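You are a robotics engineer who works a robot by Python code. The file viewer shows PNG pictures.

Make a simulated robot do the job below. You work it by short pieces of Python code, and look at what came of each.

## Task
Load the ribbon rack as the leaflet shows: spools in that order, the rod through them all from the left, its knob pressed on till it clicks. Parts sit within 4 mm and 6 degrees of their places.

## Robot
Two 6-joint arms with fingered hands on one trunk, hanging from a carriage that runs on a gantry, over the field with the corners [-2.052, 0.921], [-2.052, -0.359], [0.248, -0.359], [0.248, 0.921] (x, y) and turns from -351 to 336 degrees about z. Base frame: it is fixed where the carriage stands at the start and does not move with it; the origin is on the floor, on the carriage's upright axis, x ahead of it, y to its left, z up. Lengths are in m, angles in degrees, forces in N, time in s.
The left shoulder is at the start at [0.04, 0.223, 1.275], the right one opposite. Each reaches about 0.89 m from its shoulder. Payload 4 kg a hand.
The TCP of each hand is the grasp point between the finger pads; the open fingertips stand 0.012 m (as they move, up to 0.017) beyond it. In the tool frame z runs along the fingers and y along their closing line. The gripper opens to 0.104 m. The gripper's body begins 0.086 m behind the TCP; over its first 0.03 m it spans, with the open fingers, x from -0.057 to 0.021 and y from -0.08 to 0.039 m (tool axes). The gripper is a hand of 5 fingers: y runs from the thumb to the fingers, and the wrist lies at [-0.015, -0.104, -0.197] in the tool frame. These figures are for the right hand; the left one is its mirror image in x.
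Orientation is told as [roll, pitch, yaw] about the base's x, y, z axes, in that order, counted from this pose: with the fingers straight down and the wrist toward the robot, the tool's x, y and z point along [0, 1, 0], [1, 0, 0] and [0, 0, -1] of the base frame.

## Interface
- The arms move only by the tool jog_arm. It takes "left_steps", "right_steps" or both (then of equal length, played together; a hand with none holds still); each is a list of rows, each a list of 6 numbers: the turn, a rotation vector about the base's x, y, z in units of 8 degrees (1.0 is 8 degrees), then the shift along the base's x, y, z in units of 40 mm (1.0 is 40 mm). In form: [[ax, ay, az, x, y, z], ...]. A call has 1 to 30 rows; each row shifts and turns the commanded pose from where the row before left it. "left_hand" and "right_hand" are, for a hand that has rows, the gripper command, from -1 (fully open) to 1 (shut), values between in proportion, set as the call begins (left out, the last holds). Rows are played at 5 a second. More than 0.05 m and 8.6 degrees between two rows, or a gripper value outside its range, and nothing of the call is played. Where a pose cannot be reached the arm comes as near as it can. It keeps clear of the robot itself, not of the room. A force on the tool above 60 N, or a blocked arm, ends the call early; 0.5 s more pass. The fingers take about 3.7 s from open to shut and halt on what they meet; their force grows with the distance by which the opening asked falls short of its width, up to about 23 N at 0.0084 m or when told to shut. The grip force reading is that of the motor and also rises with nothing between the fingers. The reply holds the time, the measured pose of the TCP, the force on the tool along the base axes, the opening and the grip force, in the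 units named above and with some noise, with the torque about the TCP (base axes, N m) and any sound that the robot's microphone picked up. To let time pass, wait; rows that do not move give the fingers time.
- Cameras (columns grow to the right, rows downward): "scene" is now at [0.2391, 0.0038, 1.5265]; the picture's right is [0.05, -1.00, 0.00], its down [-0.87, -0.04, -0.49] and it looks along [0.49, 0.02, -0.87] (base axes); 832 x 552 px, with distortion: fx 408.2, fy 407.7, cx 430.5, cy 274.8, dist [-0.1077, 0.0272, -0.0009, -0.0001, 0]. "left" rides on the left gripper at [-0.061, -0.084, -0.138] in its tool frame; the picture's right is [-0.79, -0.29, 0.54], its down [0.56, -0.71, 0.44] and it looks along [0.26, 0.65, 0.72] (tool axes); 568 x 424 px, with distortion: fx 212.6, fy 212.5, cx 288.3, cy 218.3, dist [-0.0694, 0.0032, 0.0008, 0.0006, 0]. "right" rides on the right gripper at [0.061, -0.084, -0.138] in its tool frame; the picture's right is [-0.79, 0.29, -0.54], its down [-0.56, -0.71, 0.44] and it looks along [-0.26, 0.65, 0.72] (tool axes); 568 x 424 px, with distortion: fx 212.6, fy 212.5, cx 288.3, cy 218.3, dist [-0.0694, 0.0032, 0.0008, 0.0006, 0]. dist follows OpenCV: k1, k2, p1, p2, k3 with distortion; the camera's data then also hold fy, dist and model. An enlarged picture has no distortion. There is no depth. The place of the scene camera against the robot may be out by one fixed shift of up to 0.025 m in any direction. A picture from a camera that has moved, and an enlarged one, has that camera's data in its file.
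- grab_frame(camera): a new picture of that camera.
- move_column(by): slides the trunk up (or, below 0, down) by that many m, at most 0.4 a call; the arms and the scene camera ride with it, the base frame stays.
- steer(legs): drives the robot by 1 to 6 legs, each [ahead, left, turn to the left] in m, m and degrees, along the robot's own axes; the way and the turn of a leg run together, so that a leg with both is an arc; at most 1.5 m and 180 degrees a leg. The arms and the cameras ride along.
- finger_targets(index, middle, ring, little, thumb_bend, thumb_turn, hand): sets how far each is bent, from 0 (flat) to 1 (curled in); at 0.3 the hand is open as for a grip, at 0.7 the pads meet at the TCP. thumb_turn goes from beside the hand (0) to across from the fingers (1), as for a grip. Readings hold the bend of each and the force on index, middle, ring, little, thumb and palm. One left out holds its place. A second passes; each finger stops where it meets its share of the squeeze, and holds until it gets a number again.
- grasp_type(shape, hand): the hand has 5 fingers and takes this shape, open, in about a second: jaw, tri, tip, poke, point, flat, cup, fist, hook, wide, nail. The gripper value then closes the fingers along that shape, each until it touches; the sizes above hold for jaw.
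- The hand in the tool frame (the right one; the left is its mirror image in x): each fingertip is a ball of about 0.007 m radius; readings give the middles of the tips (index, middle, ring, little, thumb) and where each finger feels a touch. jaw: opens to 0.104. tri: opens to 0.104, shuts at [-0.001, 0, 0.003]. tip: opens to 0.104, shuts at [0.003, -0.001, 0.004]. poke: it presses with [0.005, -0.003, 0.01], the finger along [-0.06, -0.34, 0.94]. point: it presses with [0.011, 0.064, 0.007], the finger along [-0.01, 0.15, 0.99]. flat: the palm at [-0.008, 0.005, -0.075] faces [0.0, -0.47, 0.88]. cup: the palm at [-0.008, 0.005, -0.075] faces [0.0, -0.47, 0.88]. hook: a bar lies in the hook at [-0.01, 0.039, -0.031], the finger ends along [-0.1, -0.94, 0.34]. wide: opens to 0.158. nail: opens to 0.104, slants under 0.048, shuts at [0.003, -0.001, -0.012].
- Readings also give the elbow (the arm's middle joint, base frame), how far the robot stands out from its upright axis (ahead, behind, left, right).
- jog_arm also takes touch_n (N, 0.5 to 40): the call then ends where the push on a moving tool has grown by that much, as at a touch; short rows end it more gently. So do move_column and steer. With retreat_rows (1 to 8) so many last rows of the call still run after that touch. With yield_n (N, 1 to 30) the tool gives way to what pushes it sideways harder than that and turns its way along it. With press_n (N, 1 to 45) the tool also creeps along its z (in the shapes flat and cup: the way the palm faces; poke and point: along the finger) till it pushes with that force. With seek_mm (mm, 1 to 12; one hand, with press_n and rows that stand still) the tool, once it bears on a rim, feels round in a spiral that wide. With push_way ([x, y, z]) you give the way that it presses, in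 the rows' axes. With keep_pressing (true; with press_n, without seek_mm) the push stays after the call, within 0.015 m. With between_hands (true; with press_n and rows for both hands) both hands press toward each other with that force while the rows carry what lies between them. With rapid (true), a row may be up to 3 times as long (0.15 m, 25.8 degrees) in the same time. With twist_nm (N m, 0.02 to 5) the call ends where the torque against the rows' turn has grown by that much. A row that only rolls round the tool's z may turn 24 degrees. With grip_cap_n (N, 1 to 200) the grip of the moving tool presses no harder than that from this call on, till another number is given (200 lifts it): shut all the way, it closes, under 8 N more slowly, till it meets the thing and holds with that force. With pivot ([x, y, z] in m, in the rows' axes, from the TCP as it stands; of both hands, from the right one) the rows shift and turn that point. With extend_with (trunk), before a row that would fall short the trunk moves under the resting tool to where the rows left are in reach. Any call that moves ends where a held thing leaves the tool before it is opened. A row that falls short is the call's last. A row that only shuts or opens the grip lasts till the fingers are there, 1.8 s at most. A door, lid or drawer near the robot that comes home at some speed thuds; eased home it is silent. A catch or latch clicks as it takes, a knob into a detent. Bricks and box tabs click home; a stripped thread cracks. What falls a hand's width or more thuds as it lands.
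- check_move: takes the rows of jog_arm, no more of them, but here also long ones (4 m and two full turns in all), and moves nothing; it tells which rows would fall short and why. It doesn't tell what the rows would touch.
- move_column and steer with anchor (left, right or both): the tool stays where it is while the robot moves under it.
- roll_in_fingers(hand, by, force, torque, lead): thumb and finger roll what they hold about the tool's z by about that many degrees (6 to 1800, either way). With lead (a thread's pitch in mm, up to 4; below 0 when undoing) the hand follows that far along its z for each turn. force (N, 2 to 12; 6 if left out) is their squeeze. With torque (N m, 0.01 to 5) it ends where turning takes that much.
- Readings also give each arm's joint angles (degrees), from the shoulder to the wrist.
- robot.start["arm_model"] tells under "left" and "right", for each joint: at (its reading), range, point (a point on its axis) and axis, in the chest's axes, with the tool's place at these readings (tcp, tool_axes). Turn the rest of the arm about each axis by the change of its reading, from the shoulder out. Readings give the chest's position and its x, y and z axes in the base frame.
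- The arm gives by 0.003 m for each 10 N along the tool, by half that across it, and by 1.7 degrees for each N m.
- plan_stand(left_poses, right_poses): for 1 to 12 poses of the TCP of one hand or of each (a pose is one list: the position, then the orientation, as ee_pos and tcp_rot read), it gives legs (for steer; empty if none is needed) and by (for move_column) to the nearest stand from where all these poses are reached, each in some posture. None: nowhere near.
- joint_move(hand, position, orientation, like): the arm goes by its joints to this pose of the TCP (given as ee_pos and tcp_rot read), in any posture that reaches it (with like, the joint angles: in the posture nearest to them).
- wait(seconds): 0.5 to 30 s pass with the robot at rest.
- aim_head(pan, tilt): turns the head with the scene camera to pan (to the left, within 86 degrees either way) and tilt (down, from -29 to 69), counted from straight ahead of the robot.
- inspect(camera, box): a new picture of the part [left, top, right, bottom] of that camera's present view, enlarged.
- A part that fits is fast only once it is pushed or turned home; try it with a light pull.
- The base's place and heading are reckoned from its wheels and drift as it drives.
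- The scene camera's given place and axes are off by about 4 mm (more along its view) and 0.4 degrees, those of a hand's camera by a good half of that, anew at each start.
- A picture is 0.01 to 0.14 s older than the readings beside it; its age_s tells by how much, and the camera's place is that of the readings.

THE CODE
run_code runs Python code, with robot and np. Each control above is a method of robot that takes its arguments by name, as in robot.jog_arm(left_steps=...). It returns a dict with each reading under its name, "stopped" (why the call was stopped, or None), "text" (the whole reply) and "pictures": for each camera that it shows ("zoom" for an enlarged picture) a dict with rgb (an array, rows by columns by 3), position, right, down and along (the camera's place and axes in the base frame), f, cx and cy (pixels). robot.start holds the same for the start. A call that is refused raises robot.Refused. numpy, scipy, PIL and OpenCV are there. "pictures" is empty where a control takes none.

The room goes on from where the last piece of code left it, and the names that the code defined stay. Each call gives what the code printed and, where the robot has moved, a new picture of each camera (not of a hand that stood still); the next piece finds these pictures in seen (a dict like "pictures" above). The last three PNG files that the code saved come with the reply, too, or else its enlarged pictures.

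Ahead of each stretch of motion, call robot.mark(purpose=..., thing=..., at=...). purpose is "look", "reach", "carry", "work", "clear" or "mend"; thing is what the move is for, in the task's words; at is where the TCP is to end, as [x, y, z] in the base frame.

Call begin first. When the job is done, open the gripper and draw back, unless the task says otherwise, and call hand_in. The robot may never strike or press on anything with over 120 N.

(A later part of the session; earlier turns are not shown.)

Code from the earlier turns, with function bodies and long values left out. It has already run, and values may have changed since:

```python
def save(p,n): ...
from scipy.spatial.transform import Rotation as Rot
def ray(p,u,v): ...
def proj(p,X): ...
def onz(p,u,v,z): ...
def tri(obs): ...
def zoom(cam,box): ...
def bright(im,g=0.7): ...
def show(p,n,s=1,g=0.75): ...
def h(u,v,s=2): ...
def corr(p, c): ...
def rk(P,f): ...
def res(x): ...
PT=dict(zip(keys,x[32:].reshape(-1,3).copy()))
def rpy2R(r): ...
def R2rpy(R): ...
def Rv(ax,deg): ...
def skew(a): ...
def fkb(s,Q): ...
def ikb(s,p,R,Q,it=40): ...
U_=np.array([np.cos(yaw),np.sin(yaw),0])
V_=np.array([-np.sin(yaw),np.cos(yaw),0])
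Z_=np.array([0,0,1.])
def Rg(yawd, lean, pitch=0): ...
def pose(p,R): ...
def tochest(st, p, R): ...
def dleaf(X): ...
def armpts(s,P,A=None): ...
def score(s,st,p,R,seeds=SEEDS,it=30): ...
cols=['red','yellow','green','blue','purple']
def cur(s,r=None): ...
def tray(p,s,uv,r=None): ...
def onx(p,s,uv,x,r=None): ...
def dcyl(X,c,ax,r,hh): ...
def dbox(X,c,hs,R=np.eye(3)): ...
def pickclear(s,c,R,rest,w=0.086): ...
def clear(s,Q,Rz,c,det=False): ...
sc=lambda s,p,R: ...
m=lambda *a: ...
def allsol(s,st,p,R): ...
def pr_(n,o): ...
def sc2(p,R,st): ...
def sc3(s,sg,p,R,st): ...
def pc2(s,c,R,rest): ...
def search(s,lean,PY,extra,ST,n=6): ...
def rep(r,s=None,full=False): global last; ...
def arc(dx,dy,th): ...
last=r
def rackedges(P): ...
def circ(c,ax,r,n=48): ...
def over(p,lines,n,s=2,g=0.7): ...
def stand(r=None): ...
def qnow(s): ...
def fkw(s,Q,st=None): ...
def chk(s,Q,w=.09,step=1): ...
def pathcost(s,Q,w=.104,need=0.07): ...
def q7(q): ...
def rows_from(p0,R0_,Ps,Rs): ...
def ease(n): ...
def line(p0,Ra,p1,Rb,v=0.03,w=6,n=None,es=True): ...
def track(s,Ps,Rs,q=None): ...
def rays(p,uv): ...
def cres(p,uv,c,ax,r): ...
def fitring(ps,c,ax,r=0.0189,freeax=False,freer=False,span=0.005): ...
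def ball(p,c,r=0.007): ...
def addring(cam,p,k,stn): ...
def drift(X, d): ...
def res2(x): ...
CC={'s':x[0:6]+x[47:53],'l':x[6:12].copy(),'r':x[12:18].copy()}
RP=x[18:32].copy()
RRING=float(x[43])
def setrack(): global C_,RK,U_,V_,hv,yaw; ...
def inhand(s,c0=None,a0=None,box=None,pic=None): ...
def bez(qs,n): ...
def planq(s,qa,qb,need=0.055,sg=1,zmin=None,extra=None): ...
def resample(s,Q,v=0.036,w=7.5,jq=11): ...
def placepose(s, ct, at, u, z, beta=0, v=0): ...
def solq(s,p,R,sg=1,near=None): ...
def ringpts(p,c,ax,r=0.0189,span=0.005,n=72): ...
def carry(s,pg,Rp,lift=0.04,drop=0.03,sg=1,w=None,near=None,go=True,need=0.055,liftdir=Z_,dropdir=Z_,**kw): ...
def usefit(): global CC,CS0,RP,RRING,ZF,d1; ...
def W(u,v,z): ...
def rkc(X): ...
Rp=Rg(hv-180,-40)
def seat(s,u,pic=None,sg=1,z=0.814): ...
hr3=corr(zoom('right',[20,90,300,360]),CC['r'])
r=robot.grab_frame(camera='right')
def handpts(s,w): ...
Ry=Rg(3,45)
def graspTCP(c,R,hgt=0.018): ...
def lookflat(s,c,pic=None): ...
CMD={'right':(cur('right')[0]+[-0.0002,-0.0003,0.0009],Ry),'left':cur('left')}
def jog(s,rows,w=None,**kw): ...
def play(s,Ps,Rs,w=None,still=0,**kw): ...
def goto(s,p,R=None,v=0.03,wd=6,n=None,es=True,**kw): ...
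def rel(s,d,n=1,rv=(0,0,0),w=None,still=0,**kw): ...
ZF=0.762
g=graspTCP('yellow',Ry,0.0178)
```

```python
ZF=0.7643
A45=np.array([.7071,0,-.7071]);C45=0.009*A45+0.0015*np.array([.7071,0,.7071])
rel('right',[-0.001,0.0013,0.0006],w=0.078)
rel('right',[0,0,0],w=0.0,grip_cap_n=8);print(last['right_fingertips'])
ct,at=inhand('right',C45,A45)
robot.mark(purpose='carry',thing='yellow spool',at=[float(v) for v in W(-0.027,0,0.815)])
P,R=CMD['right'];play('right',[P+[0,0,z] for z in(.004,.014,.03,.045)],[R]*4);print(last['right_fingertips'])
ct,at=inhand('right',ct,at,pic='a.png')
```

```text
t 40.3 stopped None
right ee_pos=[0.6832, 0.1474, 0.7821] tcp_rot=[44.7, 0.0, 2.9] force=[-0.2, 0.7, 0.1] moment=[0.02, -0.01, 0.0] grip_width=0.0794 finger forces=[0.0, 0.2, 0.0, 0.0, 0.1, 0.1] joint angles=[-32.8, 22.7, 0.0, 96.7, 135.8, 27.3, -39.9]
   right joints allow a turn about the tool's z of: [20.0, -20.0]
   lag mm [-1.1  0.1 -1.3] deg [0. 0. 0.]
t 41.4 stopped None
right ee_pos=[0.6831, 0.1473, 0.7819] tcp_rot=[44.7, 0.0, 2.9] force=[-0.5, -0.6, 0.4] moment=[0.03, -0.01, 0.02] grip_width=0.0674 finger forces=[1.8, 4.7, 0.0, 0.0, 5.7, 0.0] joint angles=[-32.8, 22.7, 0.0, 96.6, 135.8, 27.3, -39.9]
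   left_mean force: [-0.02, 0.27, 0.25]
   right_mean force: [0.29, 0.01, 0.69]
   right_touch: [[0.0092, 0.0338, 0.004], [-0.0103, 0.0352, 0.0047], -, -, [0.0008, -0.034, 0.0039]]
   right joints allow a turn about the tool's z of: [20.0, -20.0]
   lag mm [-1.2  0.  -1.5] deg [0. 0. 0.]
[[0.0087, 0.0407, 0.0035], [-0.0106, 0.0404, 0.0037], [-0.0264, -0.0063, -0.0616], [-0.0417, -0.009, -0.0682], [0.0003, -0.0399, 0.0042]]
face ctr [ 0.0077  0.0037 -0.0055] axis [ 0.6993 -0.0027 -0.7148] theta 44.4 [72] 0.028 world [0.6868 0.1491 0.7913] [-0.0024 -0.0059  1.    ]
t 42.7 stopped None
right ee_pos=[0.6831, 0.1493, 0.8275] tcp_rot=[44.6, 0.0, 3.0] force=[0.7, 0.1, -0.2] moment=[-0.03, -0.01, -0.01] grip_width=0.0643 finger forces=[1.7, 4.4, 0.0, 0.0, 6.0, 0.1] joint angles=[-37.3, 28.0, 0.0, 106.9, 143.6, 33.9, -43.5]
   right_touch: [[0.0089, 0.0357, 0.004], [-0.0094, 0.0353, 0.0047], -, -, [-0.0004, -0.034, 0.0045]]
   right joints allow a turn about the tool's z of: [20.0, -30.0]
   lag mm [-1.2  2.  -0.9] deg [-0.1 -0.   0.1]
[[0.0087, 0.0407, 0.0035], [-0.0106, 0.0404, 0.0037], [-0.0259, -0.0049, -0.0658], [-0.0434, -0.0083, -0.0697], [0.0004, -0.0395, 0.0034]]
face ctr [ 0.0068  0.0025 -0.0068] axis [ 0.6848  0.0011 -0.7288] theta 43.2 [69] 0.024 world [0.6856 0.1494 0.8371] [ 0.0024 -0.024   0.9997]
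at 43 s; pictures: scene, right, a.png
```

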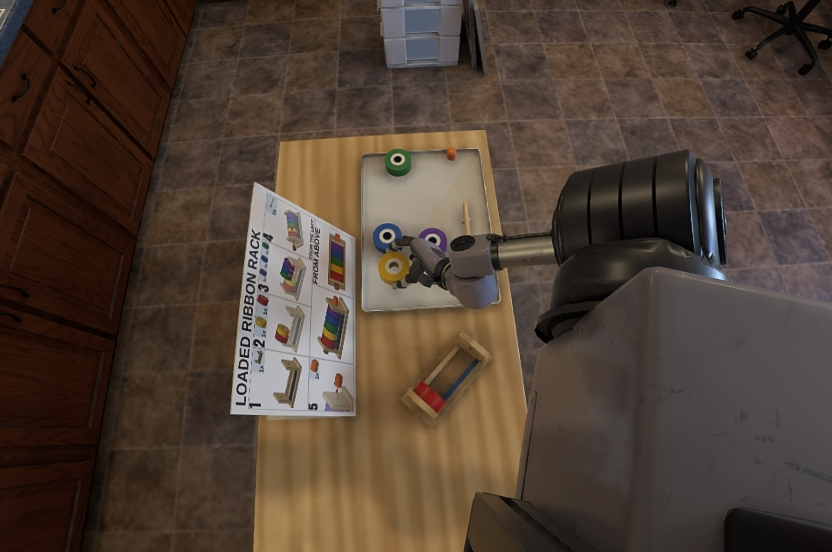

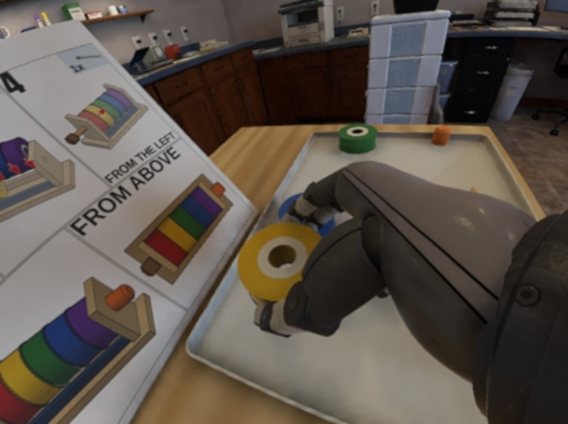

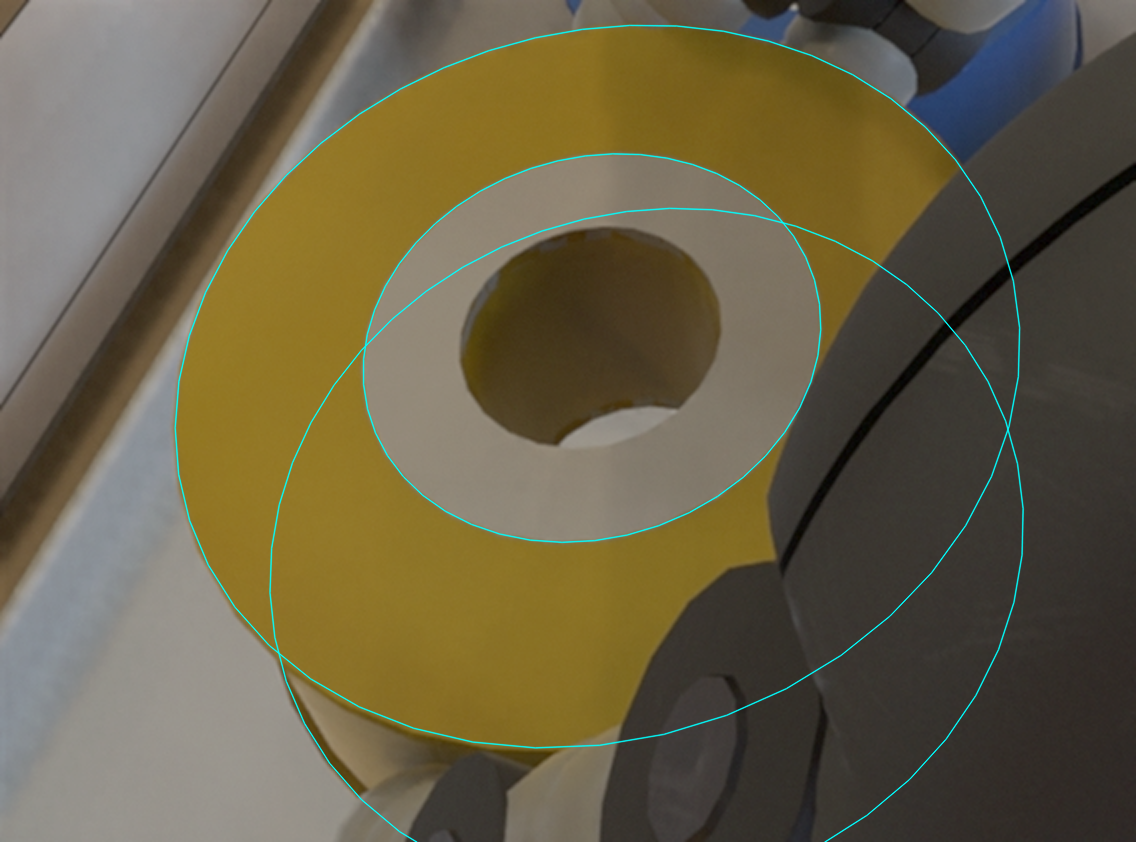

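```python
rep(robot.wait(seconds=1.5),'right');print(last['right_fingertips']);ct,at=inhand('right',ct,at)
```

```text
t 44.2 stopped None
right ee_pos=[0.6832, 0.1492, 0.8273] tcp_rot=[44.7, 0.1, 3.0] force=[0.9, -0.7, -0.8] moment=[0.02, -0.04, -0.03] grip_width=0.0643 finger forces=[1.7, 4.3, 0.0, 0.0, 6.1, 0.0] joint angles=[-37.3, 28.0, 0.0, 106.8, 143.5, 33.8, -43.3]
   left_mean force: [0.19, 0.01, -0.02]
   right_mean force: [-0.13, -0.02, -0.37]
   right_touch: [[0.0095, 0.0346, 0.004], [-0.0091, 0.0349, 0.0057], -, -, [-0.0004, -0.0339, 0.0044]]
[[0.0087, 0.0407, 0.0035], [-0.0106, 0.0404, 0.0037], [-0.0259, -0.0049, -0.0658], [-0.0434, -0.0083, -0.0697], [0.0004, -0.0395, 0.0034]]
face ctr [ 0.0068  0.0025 -0.0068] axis [ 0.6851 -0.0006 -0.7285] theta 43.2 [69] 0.024 world [0.6857 0.1494 0.8369] [ 0.0024 -0.0254  0.9997]
at 44 s; pictures: scene, 085_zoom.png
```

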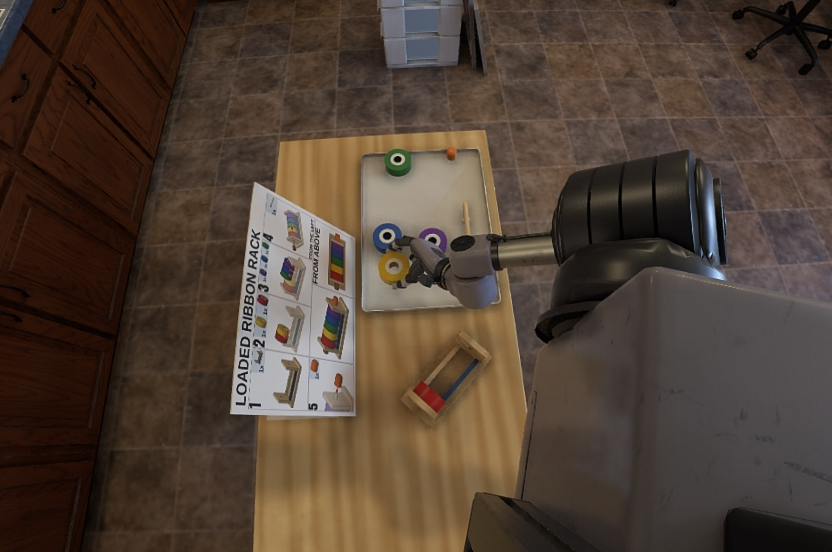

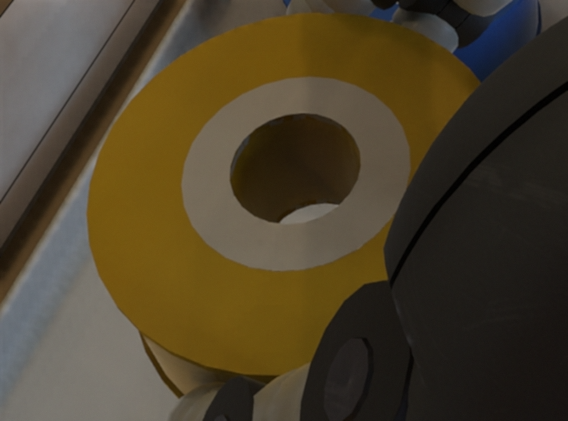

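```python
def carryplan(s,pg,Rp,lift=0.0,drop=0.025,sg=1,near=None,need=0.05):
    P,R=CMD[s];a=([P+Z_*lift*f for f in(.08,.3,.65,1)],[R]*4) if lift else([P],[R])
    qa=track(s,*a)[0][-1]
    if not lift:a=([],[])
    Q=planq(s,qa,solq(s,pg+Z_*drop,Rp,sg,near),need,sg)
    b=([pg+Z_*drop*f for f in(.55,.2,0)],[Rp]*3) if drop else([],[])
    Ps,Rs,Q2=resample(s,Q,0.04,8.2,11);print('rows',len(Ps))
    return a[0]+Ps+b[0],a[1]+Rs+b[1]
pg,Rp=placepose('right',ct,at,-0.022,0.852)
Ps,Rs=carryplan('right',pg,Rp,drop=0.035);k=len(Ps)//2-2
play('right',Ps[:k],Rs[:k]);print(last['right_fingertips']);ct2,at2=inhand('right',ct,at,pic='a.png')
```

```text
goal [-34, 27, 101, -100, 86, 3] m29 c122
plan cost 0.912 clear [-10  11  33  48  52  54  57  65  72  68  36  10  -9] 
 [[0.684, 0.147, 0.828], [0.662, 0.139, 0.871], [0.645, 0.122, 0.895], [0.624, 0.115, 0.902], [0.582, 0.12, 0.91], [0.5, 0.108, 0.914], [0.433, 0.064, 0.887]]
rows 32
t 47.6 stopped None
right ee_pos=[0.6243, 0.1161, 0.9014] tcp_rot=[-15.6, -48.4, 92.2] force=[-0.6, -0.3, 0.1] moment=[-0.01, 0.0, 0.03] grip_width=0.0643 finger forces=[1.7, 4.2, 0.0, 0.1, 5.9, 0.0] joint angles=[-47.9, 13.7, 0.0, 99.7, 6.1, 35.0, -6.0]
   right_touch: [[0.0086, 0.0344, 0.0036], [-0.0089, 0.0351, 0.0047], -, -, [-0.0005, -0.034, 0.0039]]
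   right joints allow a turn about the tool's z of: [140.0, -180.0]
   lag mm [-0.5  0.7 -1. ] deg [0.  0.3 0.1]
[[0.0087, 0.0407, 0.0035], [-0.0106, 0.0404, 0.0037], [-0.0259, -0.0049, -0.0658], [-0.0434, -0.0083, -0.0697], [0.0004, -0.0395, 0.0034]]
face ctr [ 0.0059  0.003  -0.0059] axis [ 0.6837  0.0008 -0.7298] theta 43.1 [72] 0.028 world [0.6171 0.1148 0.9064] [-0.8392 -0.4201  0.3452]
at 48 s; pictures: scene, right, a.png
```

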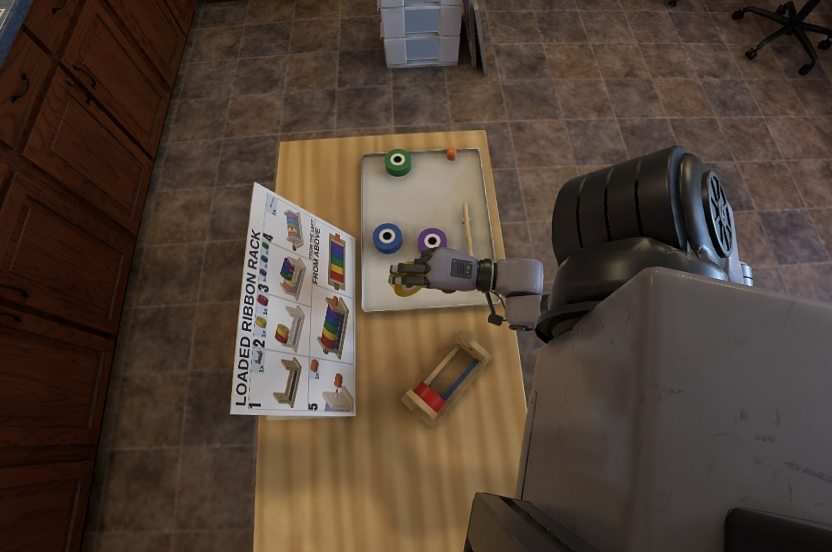

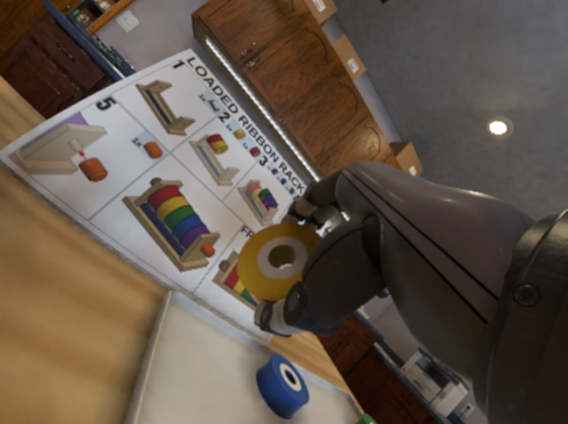

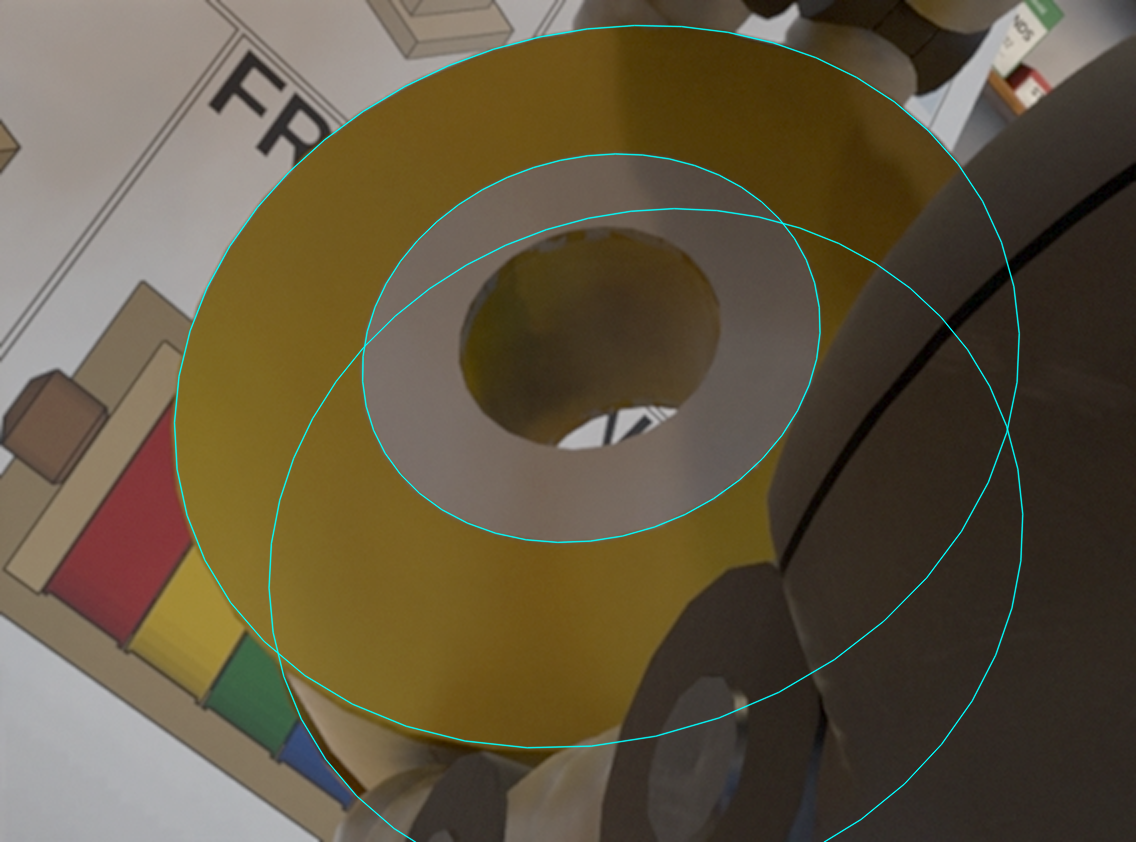

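```python
def camM(p):
    M=np.stack([p['right'],p['down'],p['along']],1);U,_,Vt=np.linalg.svd(M);return U@Vt
MOUNT={}
for s in('left','right'):
    p=robot.start['pictures'][s];P,R=cur(s,robot.start);MOUNT[s]=(R.T@(p['position']-P),R.T@camM(p));print(MOUNT[s])
mm=(MOUNT['right'][0]+MOUNT['left'][0]*[-1,1,1])/2;MOUNT['right']=(mm,MOUNT['right'][1]);MOUNT['left']=(mm*[-1,1,1],MOUNT['left'][1])
def tcpof(p,s):
    R=camM(p)@MOUNT[s][1].T;return p['position']-R@MOUNT[s][0],R
def inhand(s,c0,a0,box=None,pic=None):
    sg=1 if s=='right' else -1
    p0=zoom(s,box or ([230,215,330,305] if s=='right' else [245,215,345,305]));P,R=tcpof(p0,s);p=corr(p0,CC[s[0]])
    c,ax,r,n,e=fitring([p],P+R@c0,R@a0,RRING,freeax=True)
    if pic:over(p,[circ(c,ax,RRING),circ(c,ax,.035),circ(c-.028*ax,ax,.035)],pic)
    ct,at=R.T@(c-P),R.T@ax;print('face ctr',ct,'axis',at,'theta',np.degrees(np.arctan2(sg*at[0],-at[2])).round(1),n,round(e*1e3,3),'| in rack: face',rkc(c),'axis',RK.T@ax)
    return ct,at
play('right',Ps[k:],Rs[k:]);ct,at=inhand('right',ct,at)
def views(s,lines=[],box=[390,326,500,436]):
    hb=corr(zoom('scene',box),CC['s']);over(hb,rackedges(RP)+lines,'b.png')
    hr2=corr(zoom(s,[150,150,380,370] if s=='right' else [195,150,425,370]),CC[s[0]]);over(hr2,rackedges(RP)+lines,'a.png');return hb,hr2
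def held(s,ct,at):
    P,R=cur(s);c=P+R@ct;a=R@at;return [circ(c,a,.035),circ(c-.028*a,a,.035)]
views('right',held('right',ct,at));
```

```text
(array([-0.06  , -0.0844, -0.1393]), array([[-0.7888,  0.5578,  0.2582],
       [-0.2866, -0.7053,  0.6484],
       [ 0.5438,  0.4375,  0.7162]]))
(array([ 0.0618, -0.0827, -0.1389]), array([[-0.7888, -0.5586, -0.2564],
       [ 0.2897, -0.7058,  0.6465],
       [-0.5421,  0.4357,  0.7186]]))
t 52.1 stopped None
right ee_pos=[0.4327, 0.0649, 0.8519] tcp_rot=[-46.9, 0.3, -135.5] force=[0.2, -0.5, 0.7] moment=[0.03, -0.02, 0.03] grip_width=0.0651 finger forces=[1.9, 4.3, 0.0, 0.0, 5.8, 0.1] joint angles=[-31.9, 23.6, 0.0, 93.6, -103.1, 85.8, -2.5]
   right_touch: [[0.0084, 0.0354, 0.0037], [-0.0095, 0.0348, 0.0043], -, -, [0.0008, -0.0346, 0.0032]]
   right joints allow a turn about the tool's z of: [190.0, -90.0]
   lag mm [ 0.   0.9 -0.4] deg [ 0.3 -0.1  0.2]
face ctr [ 0.0067  0.0022 -0.0077] axis [ 0.6831  0.0027 -0.7303] theta 43.1 [70] 0.023 | in rack: face [-0.0085  0.0023  0.8525] axis [ 1.     -0.0025  0.0003]
at 52 s; pictures: scene, right, b.png, a.png
```

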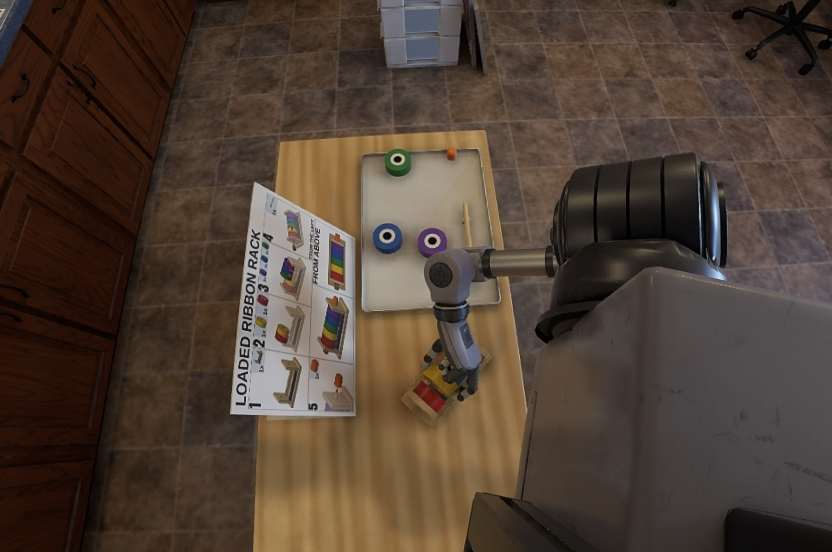

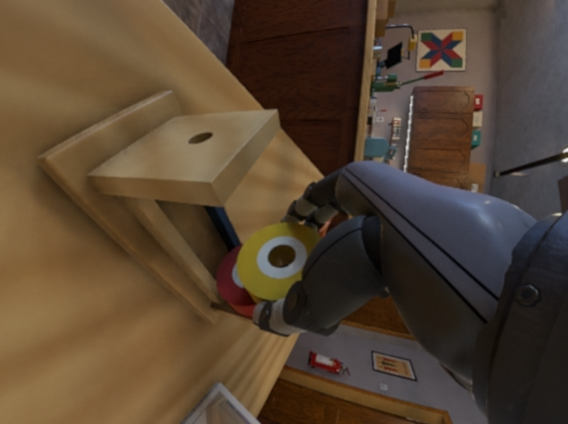

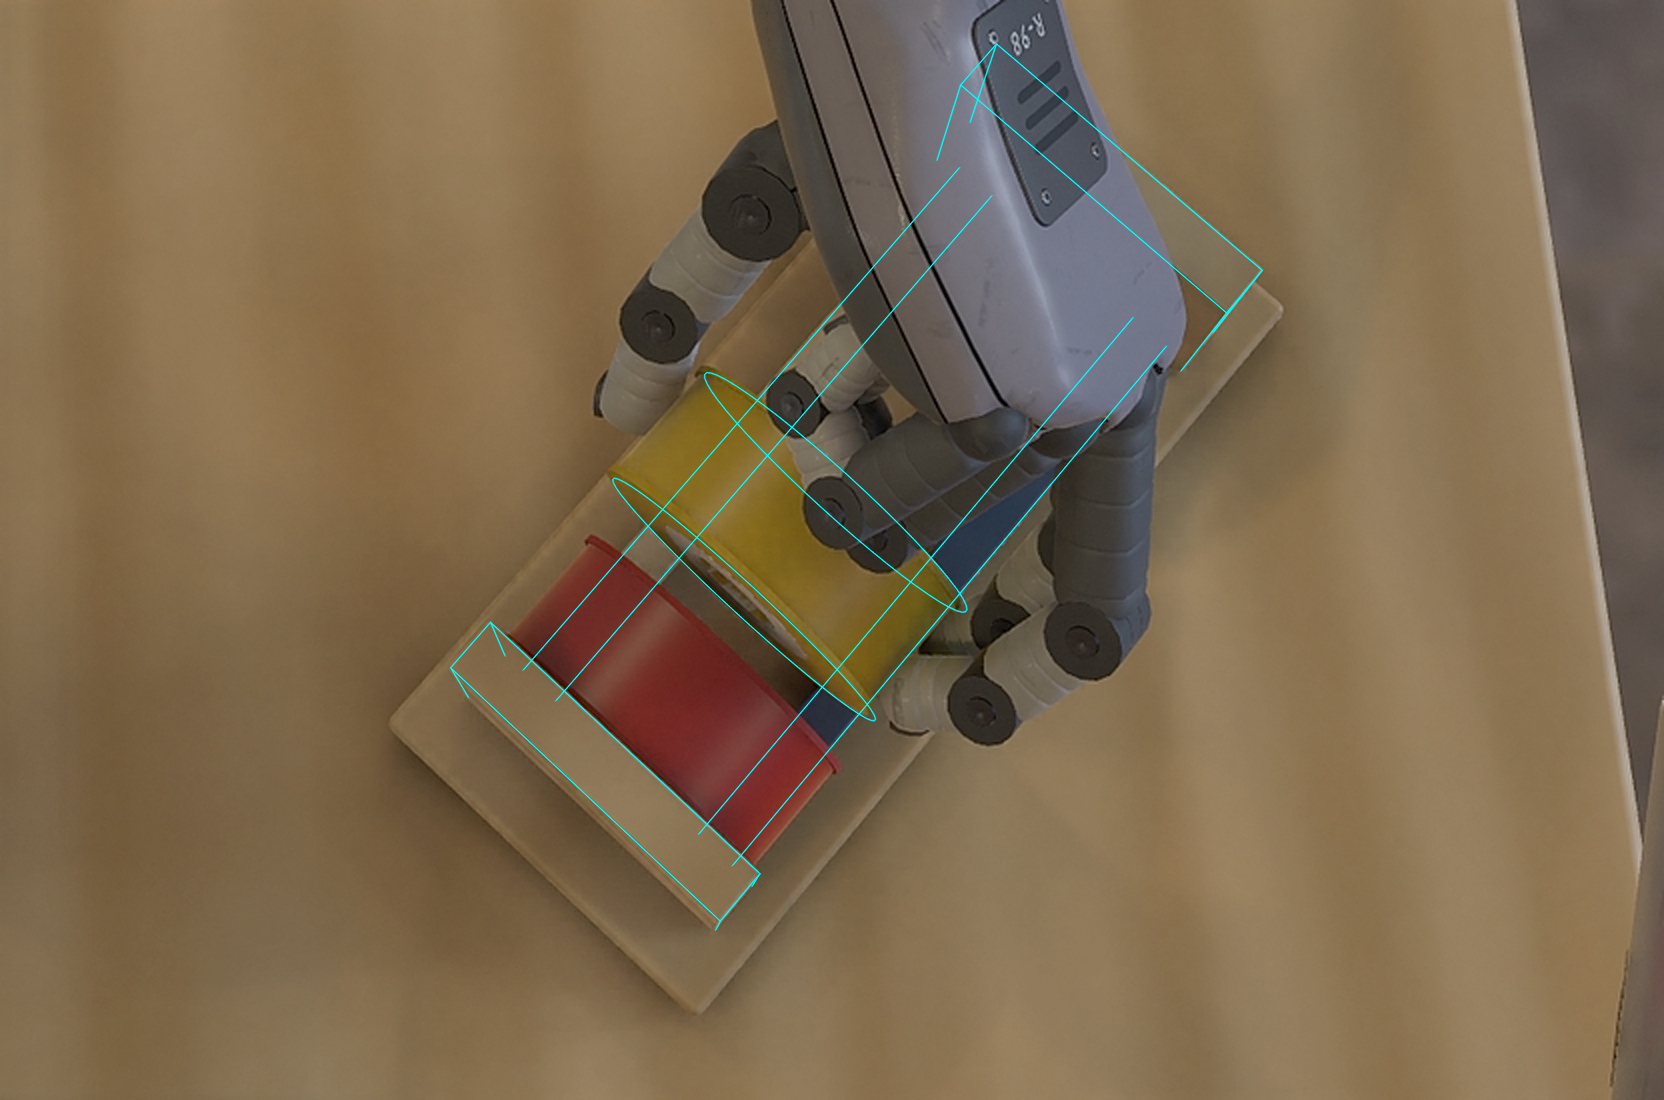

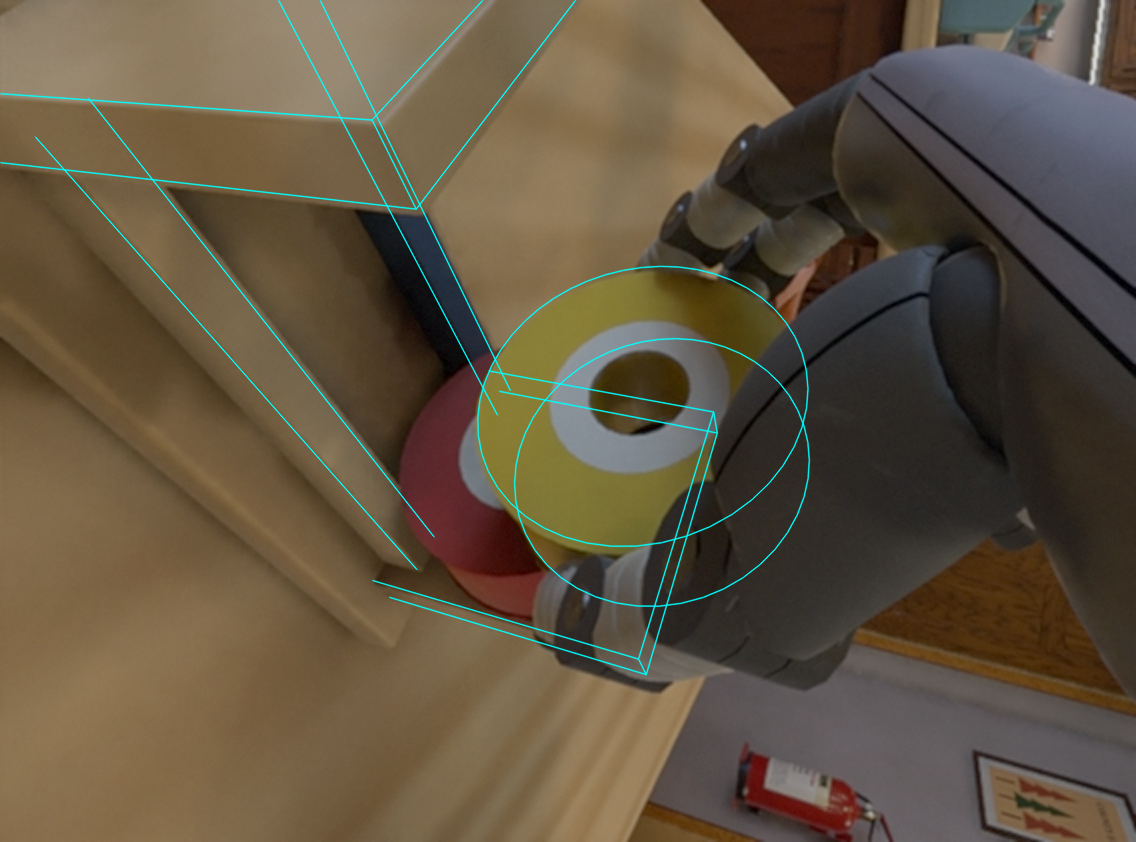

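```python
P,R=CMD['right'];D=lambda u,v,z:u*U_+v*V_+z*Z_
play('right',[P+D(-0.001,-0.001,-0.008),P+D(-0.002,-0.002,-0.019),P+D(-0.003,-0.002,-0.028),P+D(-0.004,-0.002,-0.033),P+D(-0.006,-0.002,-0.0358),P+D(-0.008,-0.002,-0.037),P+D(-0.0092,-0.002,-0.0378)],[R]*7,touch_n=2.5)
ct,at=inhand('right',ct,at);views('right');
```

```text
t 54.3 stopped None
right ee_pos=[0.4262, 0.0685, 0.8146] tcp_rot=[-46.8, 0.1, -135.7] force=[0.3, -1.5, -0.2] moment=[-0.02, -0.04, -0.04] grip_width=0.0654 finger forces=[1.8, 4.6, 0.0, 0.1, 6.1, 0.1] joint angles=[-28.7, 19.5, 0.0, 85.5, -106.8, 85.6, -7.6]
   right_touch: [[0.0088, 0.0343, 0.0042], [-0.0088, 0.035, 0.0048], -, -, [-0.0005, -0.0343, 0.0033]]
   right joints allow a turn about the tool's z of: [190.0, -90.0]
   lag mm [ 1.4 -0.7  0.1] deg [ 0.1 -0.  -0. ]
face ctr [ 0.0062  0.0021 -0.0079] axis [ 0.6812 -0.0057 -0.7321] theta 42.9 [70] 0.031 | in rack: face [-0.0172 -0.0002  0.8159] axis [1.     0.0044 0.0041]
at 54 s; pictures: scene, right, b.png, a.png
```

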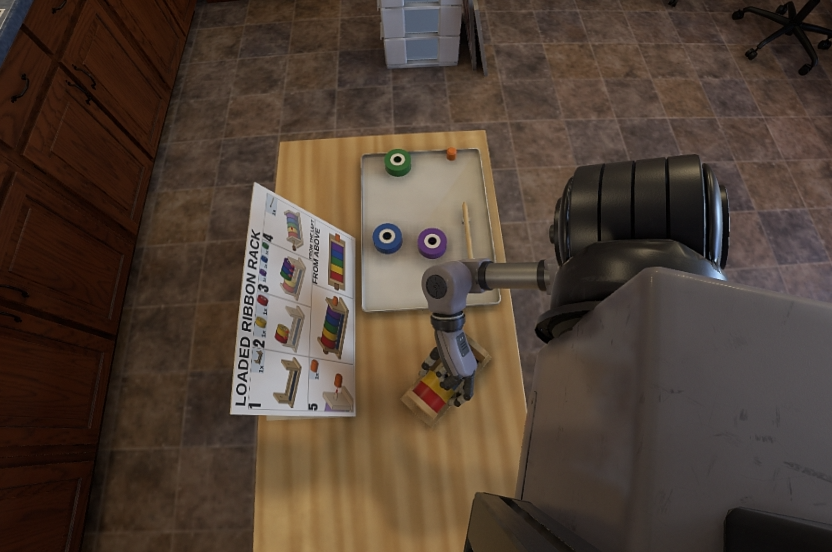

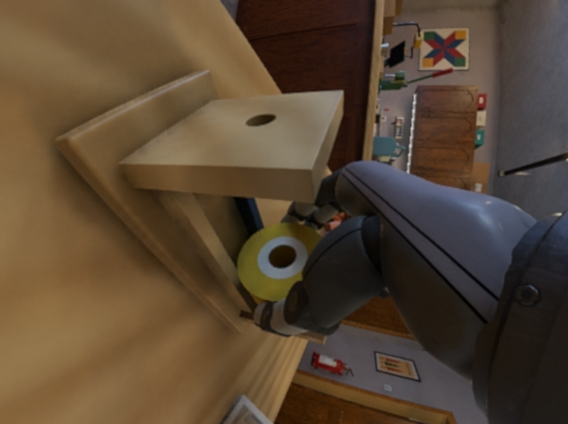

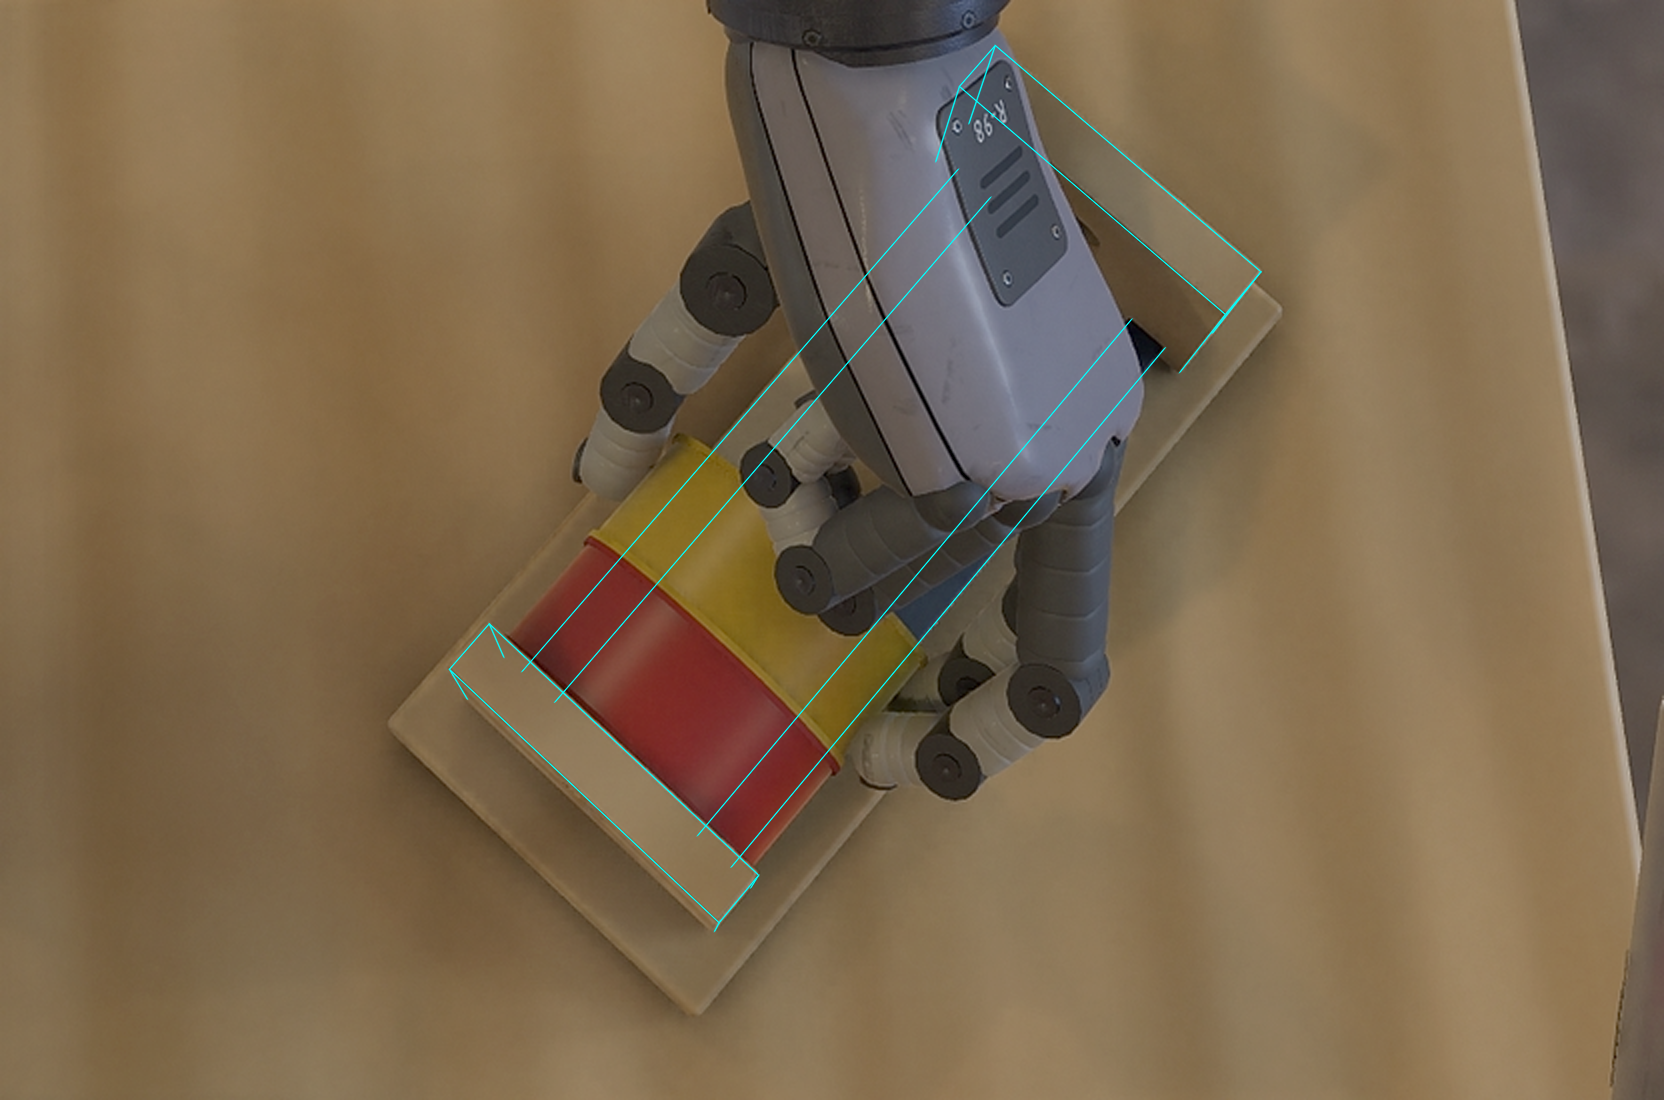

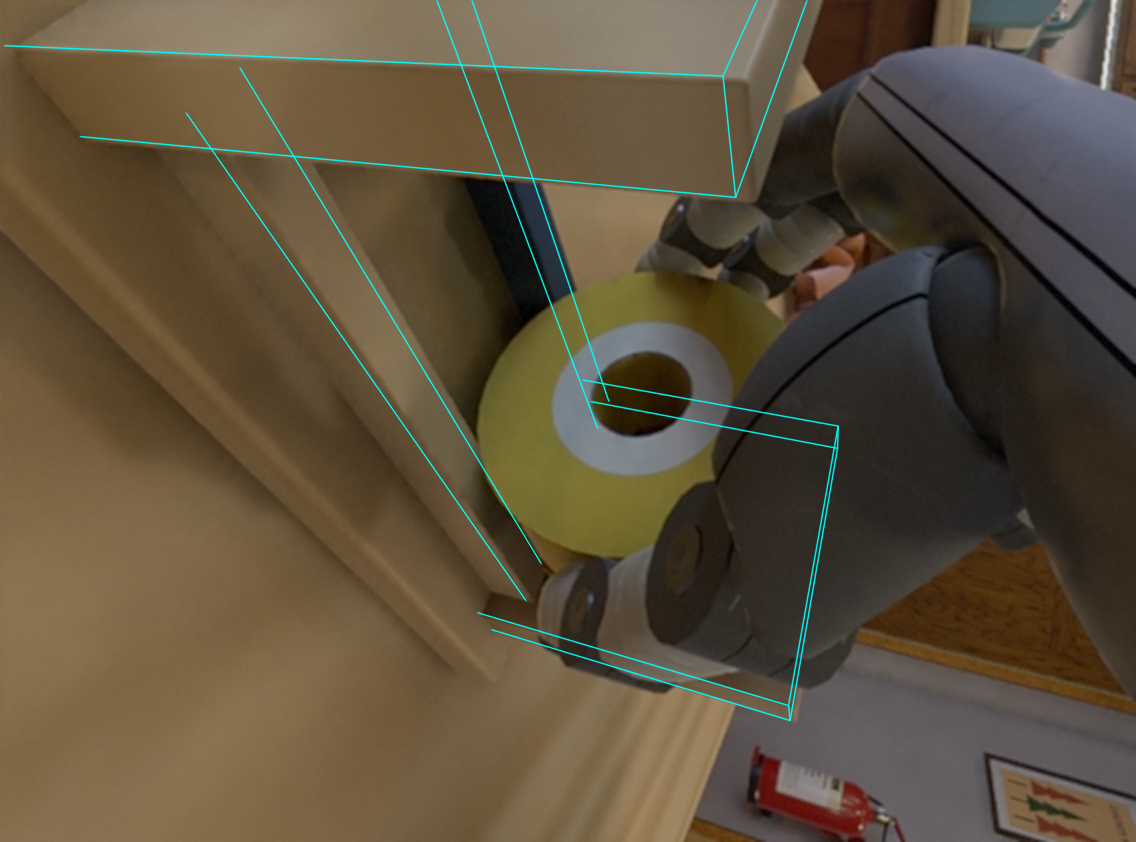

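```python
P,R=CMD['right']
robot.mark(purpose='clear',thing='yellow spool',at=[float(v) for v in P+D(0.008,0,0.06)])
rel('right',[0,0,0],w=0.084)
play('right',[P+D(0.0005,0,0.006),P+D(0.002,0,0.02),P+D(0.005,0,0.042),P+D(0.008,0,0.06)],[R]*4)
seat('right',-0.018,'a.png')
def postclear(s,p,R,w=0.07):
    HP,Hr=handpts(s,w);X=HP@R.T+p;o=[]
    for sgn in(-1,1):
        d=dbox(X,W(sgn*0.0786,0,.81),np.array([.006,.036,.0435]),RK)-Hr;o.append((round(d.min()*1000,1),HP[d.argmin()].round(3).tolist()))
    return o
for th in(43,46,49):
    a_=np.array([np.sin(np.radians(th)),0,-np.cos(np.radians(th))]);c_=0.010*a_+0.001*np.array([-a_[2],0,a_[0]])
    for u in(-0.002,0.004,0.026,0.031):print(th,u,[postclear('right',*placepose('right',c_,a_,u,0.815,b))[1] for b in(-10,0,10)])
for y in(-55,-62,-70):print(y,pc2('right','green',Rg(y,47),cols[3:]));[pr_(dz,[o for o in allsol('right',stand(),graspTCP('green',Rg(y,47),dz),Rg(y,47)) if o[0][4]>0]) for dz in(.018,.06,.08)]
for y in(35,45,55):print(y,pc2('right','blue',Rg(y,47),cols[4:]));[pr_(dz,[o for o in allsol('right',stand(),graspTCP('blue',Rg(y,47),dz),Rg(y,47)) if o[0][4]>0]) for dz in(.018,.06,.08)]
```

```text
t 55.9 stopped None
right ee_pos=[0.4243, 0.0693, 0.8149] tcp_rot=[-46.9, 0.2, -135.7] force=[0.0, 0.1, -1.1] moment=[-0.02, 0.01, 0.01] grip_width=0.0849 finger forces=[0.1, 0.0, 0.0, 0.0, 0.0, 0.0] joint angles=[-28.7, 19.4, 0.0, 85.5, -106.9, 85.6, -7.6]
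   left_mean force: [-0.03, -0.02, -0.06]
   right_mean force: [0.15, -0.31, 0.17]
   right joints allow a turn about the tool's z of: [190.0, -90.0]
   lag mm [-0.5  0.1  0.4] deg [ 0.2 -0.  -0. ]
t 57.3 stopped None
right ee_pos=[0.4322, 0.0641, 0.8747] tcp_rot=[-46.6, 0.2, -135.7] force=[-0.9, 0.4, -0.4] moment=[0.01, -0.02, -0.02] grip_width=0.0849 finger forces=[0.0, 0.0, 0.0, 0.0, 0.0, 0.0] joint angles=[-33.6, 25.5, 0.0, 98.6, -101.7, 85.6, 1.4]
   right joints allow a turn about the tool's z of: [190.0, -90.0]
   lag mm [1.8 0.7 0.2] deg [ 0.  -0.3 -0. ]
face [-0.0172  0.0006  0.8148] axis [1.     0.0015 0.0018] [72] 0.028
43 -0.002 [(np.float64(-4.4), [0.01, 0.02, -0.08]), (np.float64(-0.9), [0.01, 0.02, -0.08]), (np.float64(-3.9), [0.002, -0.025, -0.079])]
43 0.004 [(np.float64(-6.5), [0.01, 0.02, -0.08]), (np.float64(-4.4), [0.002, -0.028, -0.074]), (np.float64(-8.0), [0.002, -0.028, -0.074])]
43 0.026 [(np.float64(-8.9), [0.001, -0.036, -0.058]), (np.float64(-14.5), [0.001, -0.036, -0.058]), (np.float64(-16.9), [0.002, -0.03, -0.068])]
43 0.031 [(np.float64(-9.8), [0.0, -0.039, -0.052]), (np.float64(-14.5), [0.001, -0.036, -0.058]), (np.float64(-16.4), [0.002, -0.03, -0.068])]
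46 -0.002 [(np.float64(-0.2), [0.01, 0.02, -0.08]), (np.float64(3.3), [0.01, 0.02, -0.08]), (np.float64(0.1), [0.002, -0.025, -0.079])]
46 0.004 [(np.float64(-3.0), [0.01, 0.02, -0.08]), (np.float64(-0.7), [0.01, 0.027, -0.07]), (np.float64(-4.3), [0.002, -0.028, -0.074])]
46 0.026 [(np.float64(-9.9), [0.01, 0.027, -0.07]), (np.float64(-11.8), [0.001, -0.036, -0.058]), (np.float64(-14.5), [0.002, -0.03, -0.068])]
46 0.031 [(np.float64(-7.7), [0.0, -0.039, -0.052]), (np.float64(-12.3), [0.001, -0.036, -0.058]), (np.float64(-14.5), [0.002, -0.03, -0.068])]
49 -0.002 [(np.float64(4.0), [0.01, 0.02, -0.08]), (np.float64(7.4), [0.01, 0.02, -0.08]), (np.float64(4.2), [0.002, -0.025, -0.079])]
49 0.004 [(np.float64(0.4), [0.01, 0.027, -0.07]), (np.float64(2.9), [0.01, 0.027, -0.07]), (np.float64(-0.5), [0.002, -0.028, -0.074])]
49 0.026 [(np.float64(-7.9), [0.01, 0.027, -0.07]), (np.float64(-9.3), [0.01, 0.034, -0.06]), (np.float64(-12.0), [0.002, -0.03, -0.068])]
49 0.031 [(np.float64(-6.1), [0.01, 0.027, -0.07]), (np.float64(-10.3), [0.001, -0.036, -0.058]), (np.float64(-12.0), [0.002, -0.03, -0.068])]
-55 ('rimF', 2)
   0.018 [10, 33, 43, 147, 48, -17] m17 c51
   0.06 [2, 37, 59, 157, 57, -22] m7 c93
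   0.08 [-1, 40, 65, 160, 61, -24] m4 c113
-62 ('rimF', 7)
   0.018 [15, 31, 36, 146, 52, -14] m18 c52
   0.06 [6, 36, 55, 156, 63, -20] m8 c93
   0.08 [4, 38, 62, 159, 66, -22] m5 c113
-70 ('rimF', 13)
   0.018 
   0.06 [12, 34, 49, 154, 68, -17] m10 c93
   0.08 [9, 36, 56, 157, 72, -19] m7 c106
35 ('purple', 16)
   0.018 [-17, 28, 53, -26, 28, 108] m49 c32
   0.06 [-25, 33, 67, -25, 21, 114] m41 c71
   0.08 [-28, 35, 72, -23, 17, 115] m38 c90
45 ('purple', 13)
   0.018 [-12, 30, 42, -36, 41, 111] m40 c30
   0.06 [-20, 35, 57, -35, 34, 118] m46 c68
   0.08 [-24, 38, 63, -34, 31, 121] m42 c87
55 ('purple', 11)
   0.018 [-3, 32, 28, -45, 55, 109] m26 c32
   0.06 [-14, 36, 47, -43, 47, 118] m45 c69
   0.08 [-18, 39, 54, -42, 44, 121] m48 c87
at 57 s; pictures: scene, right, a.png
```

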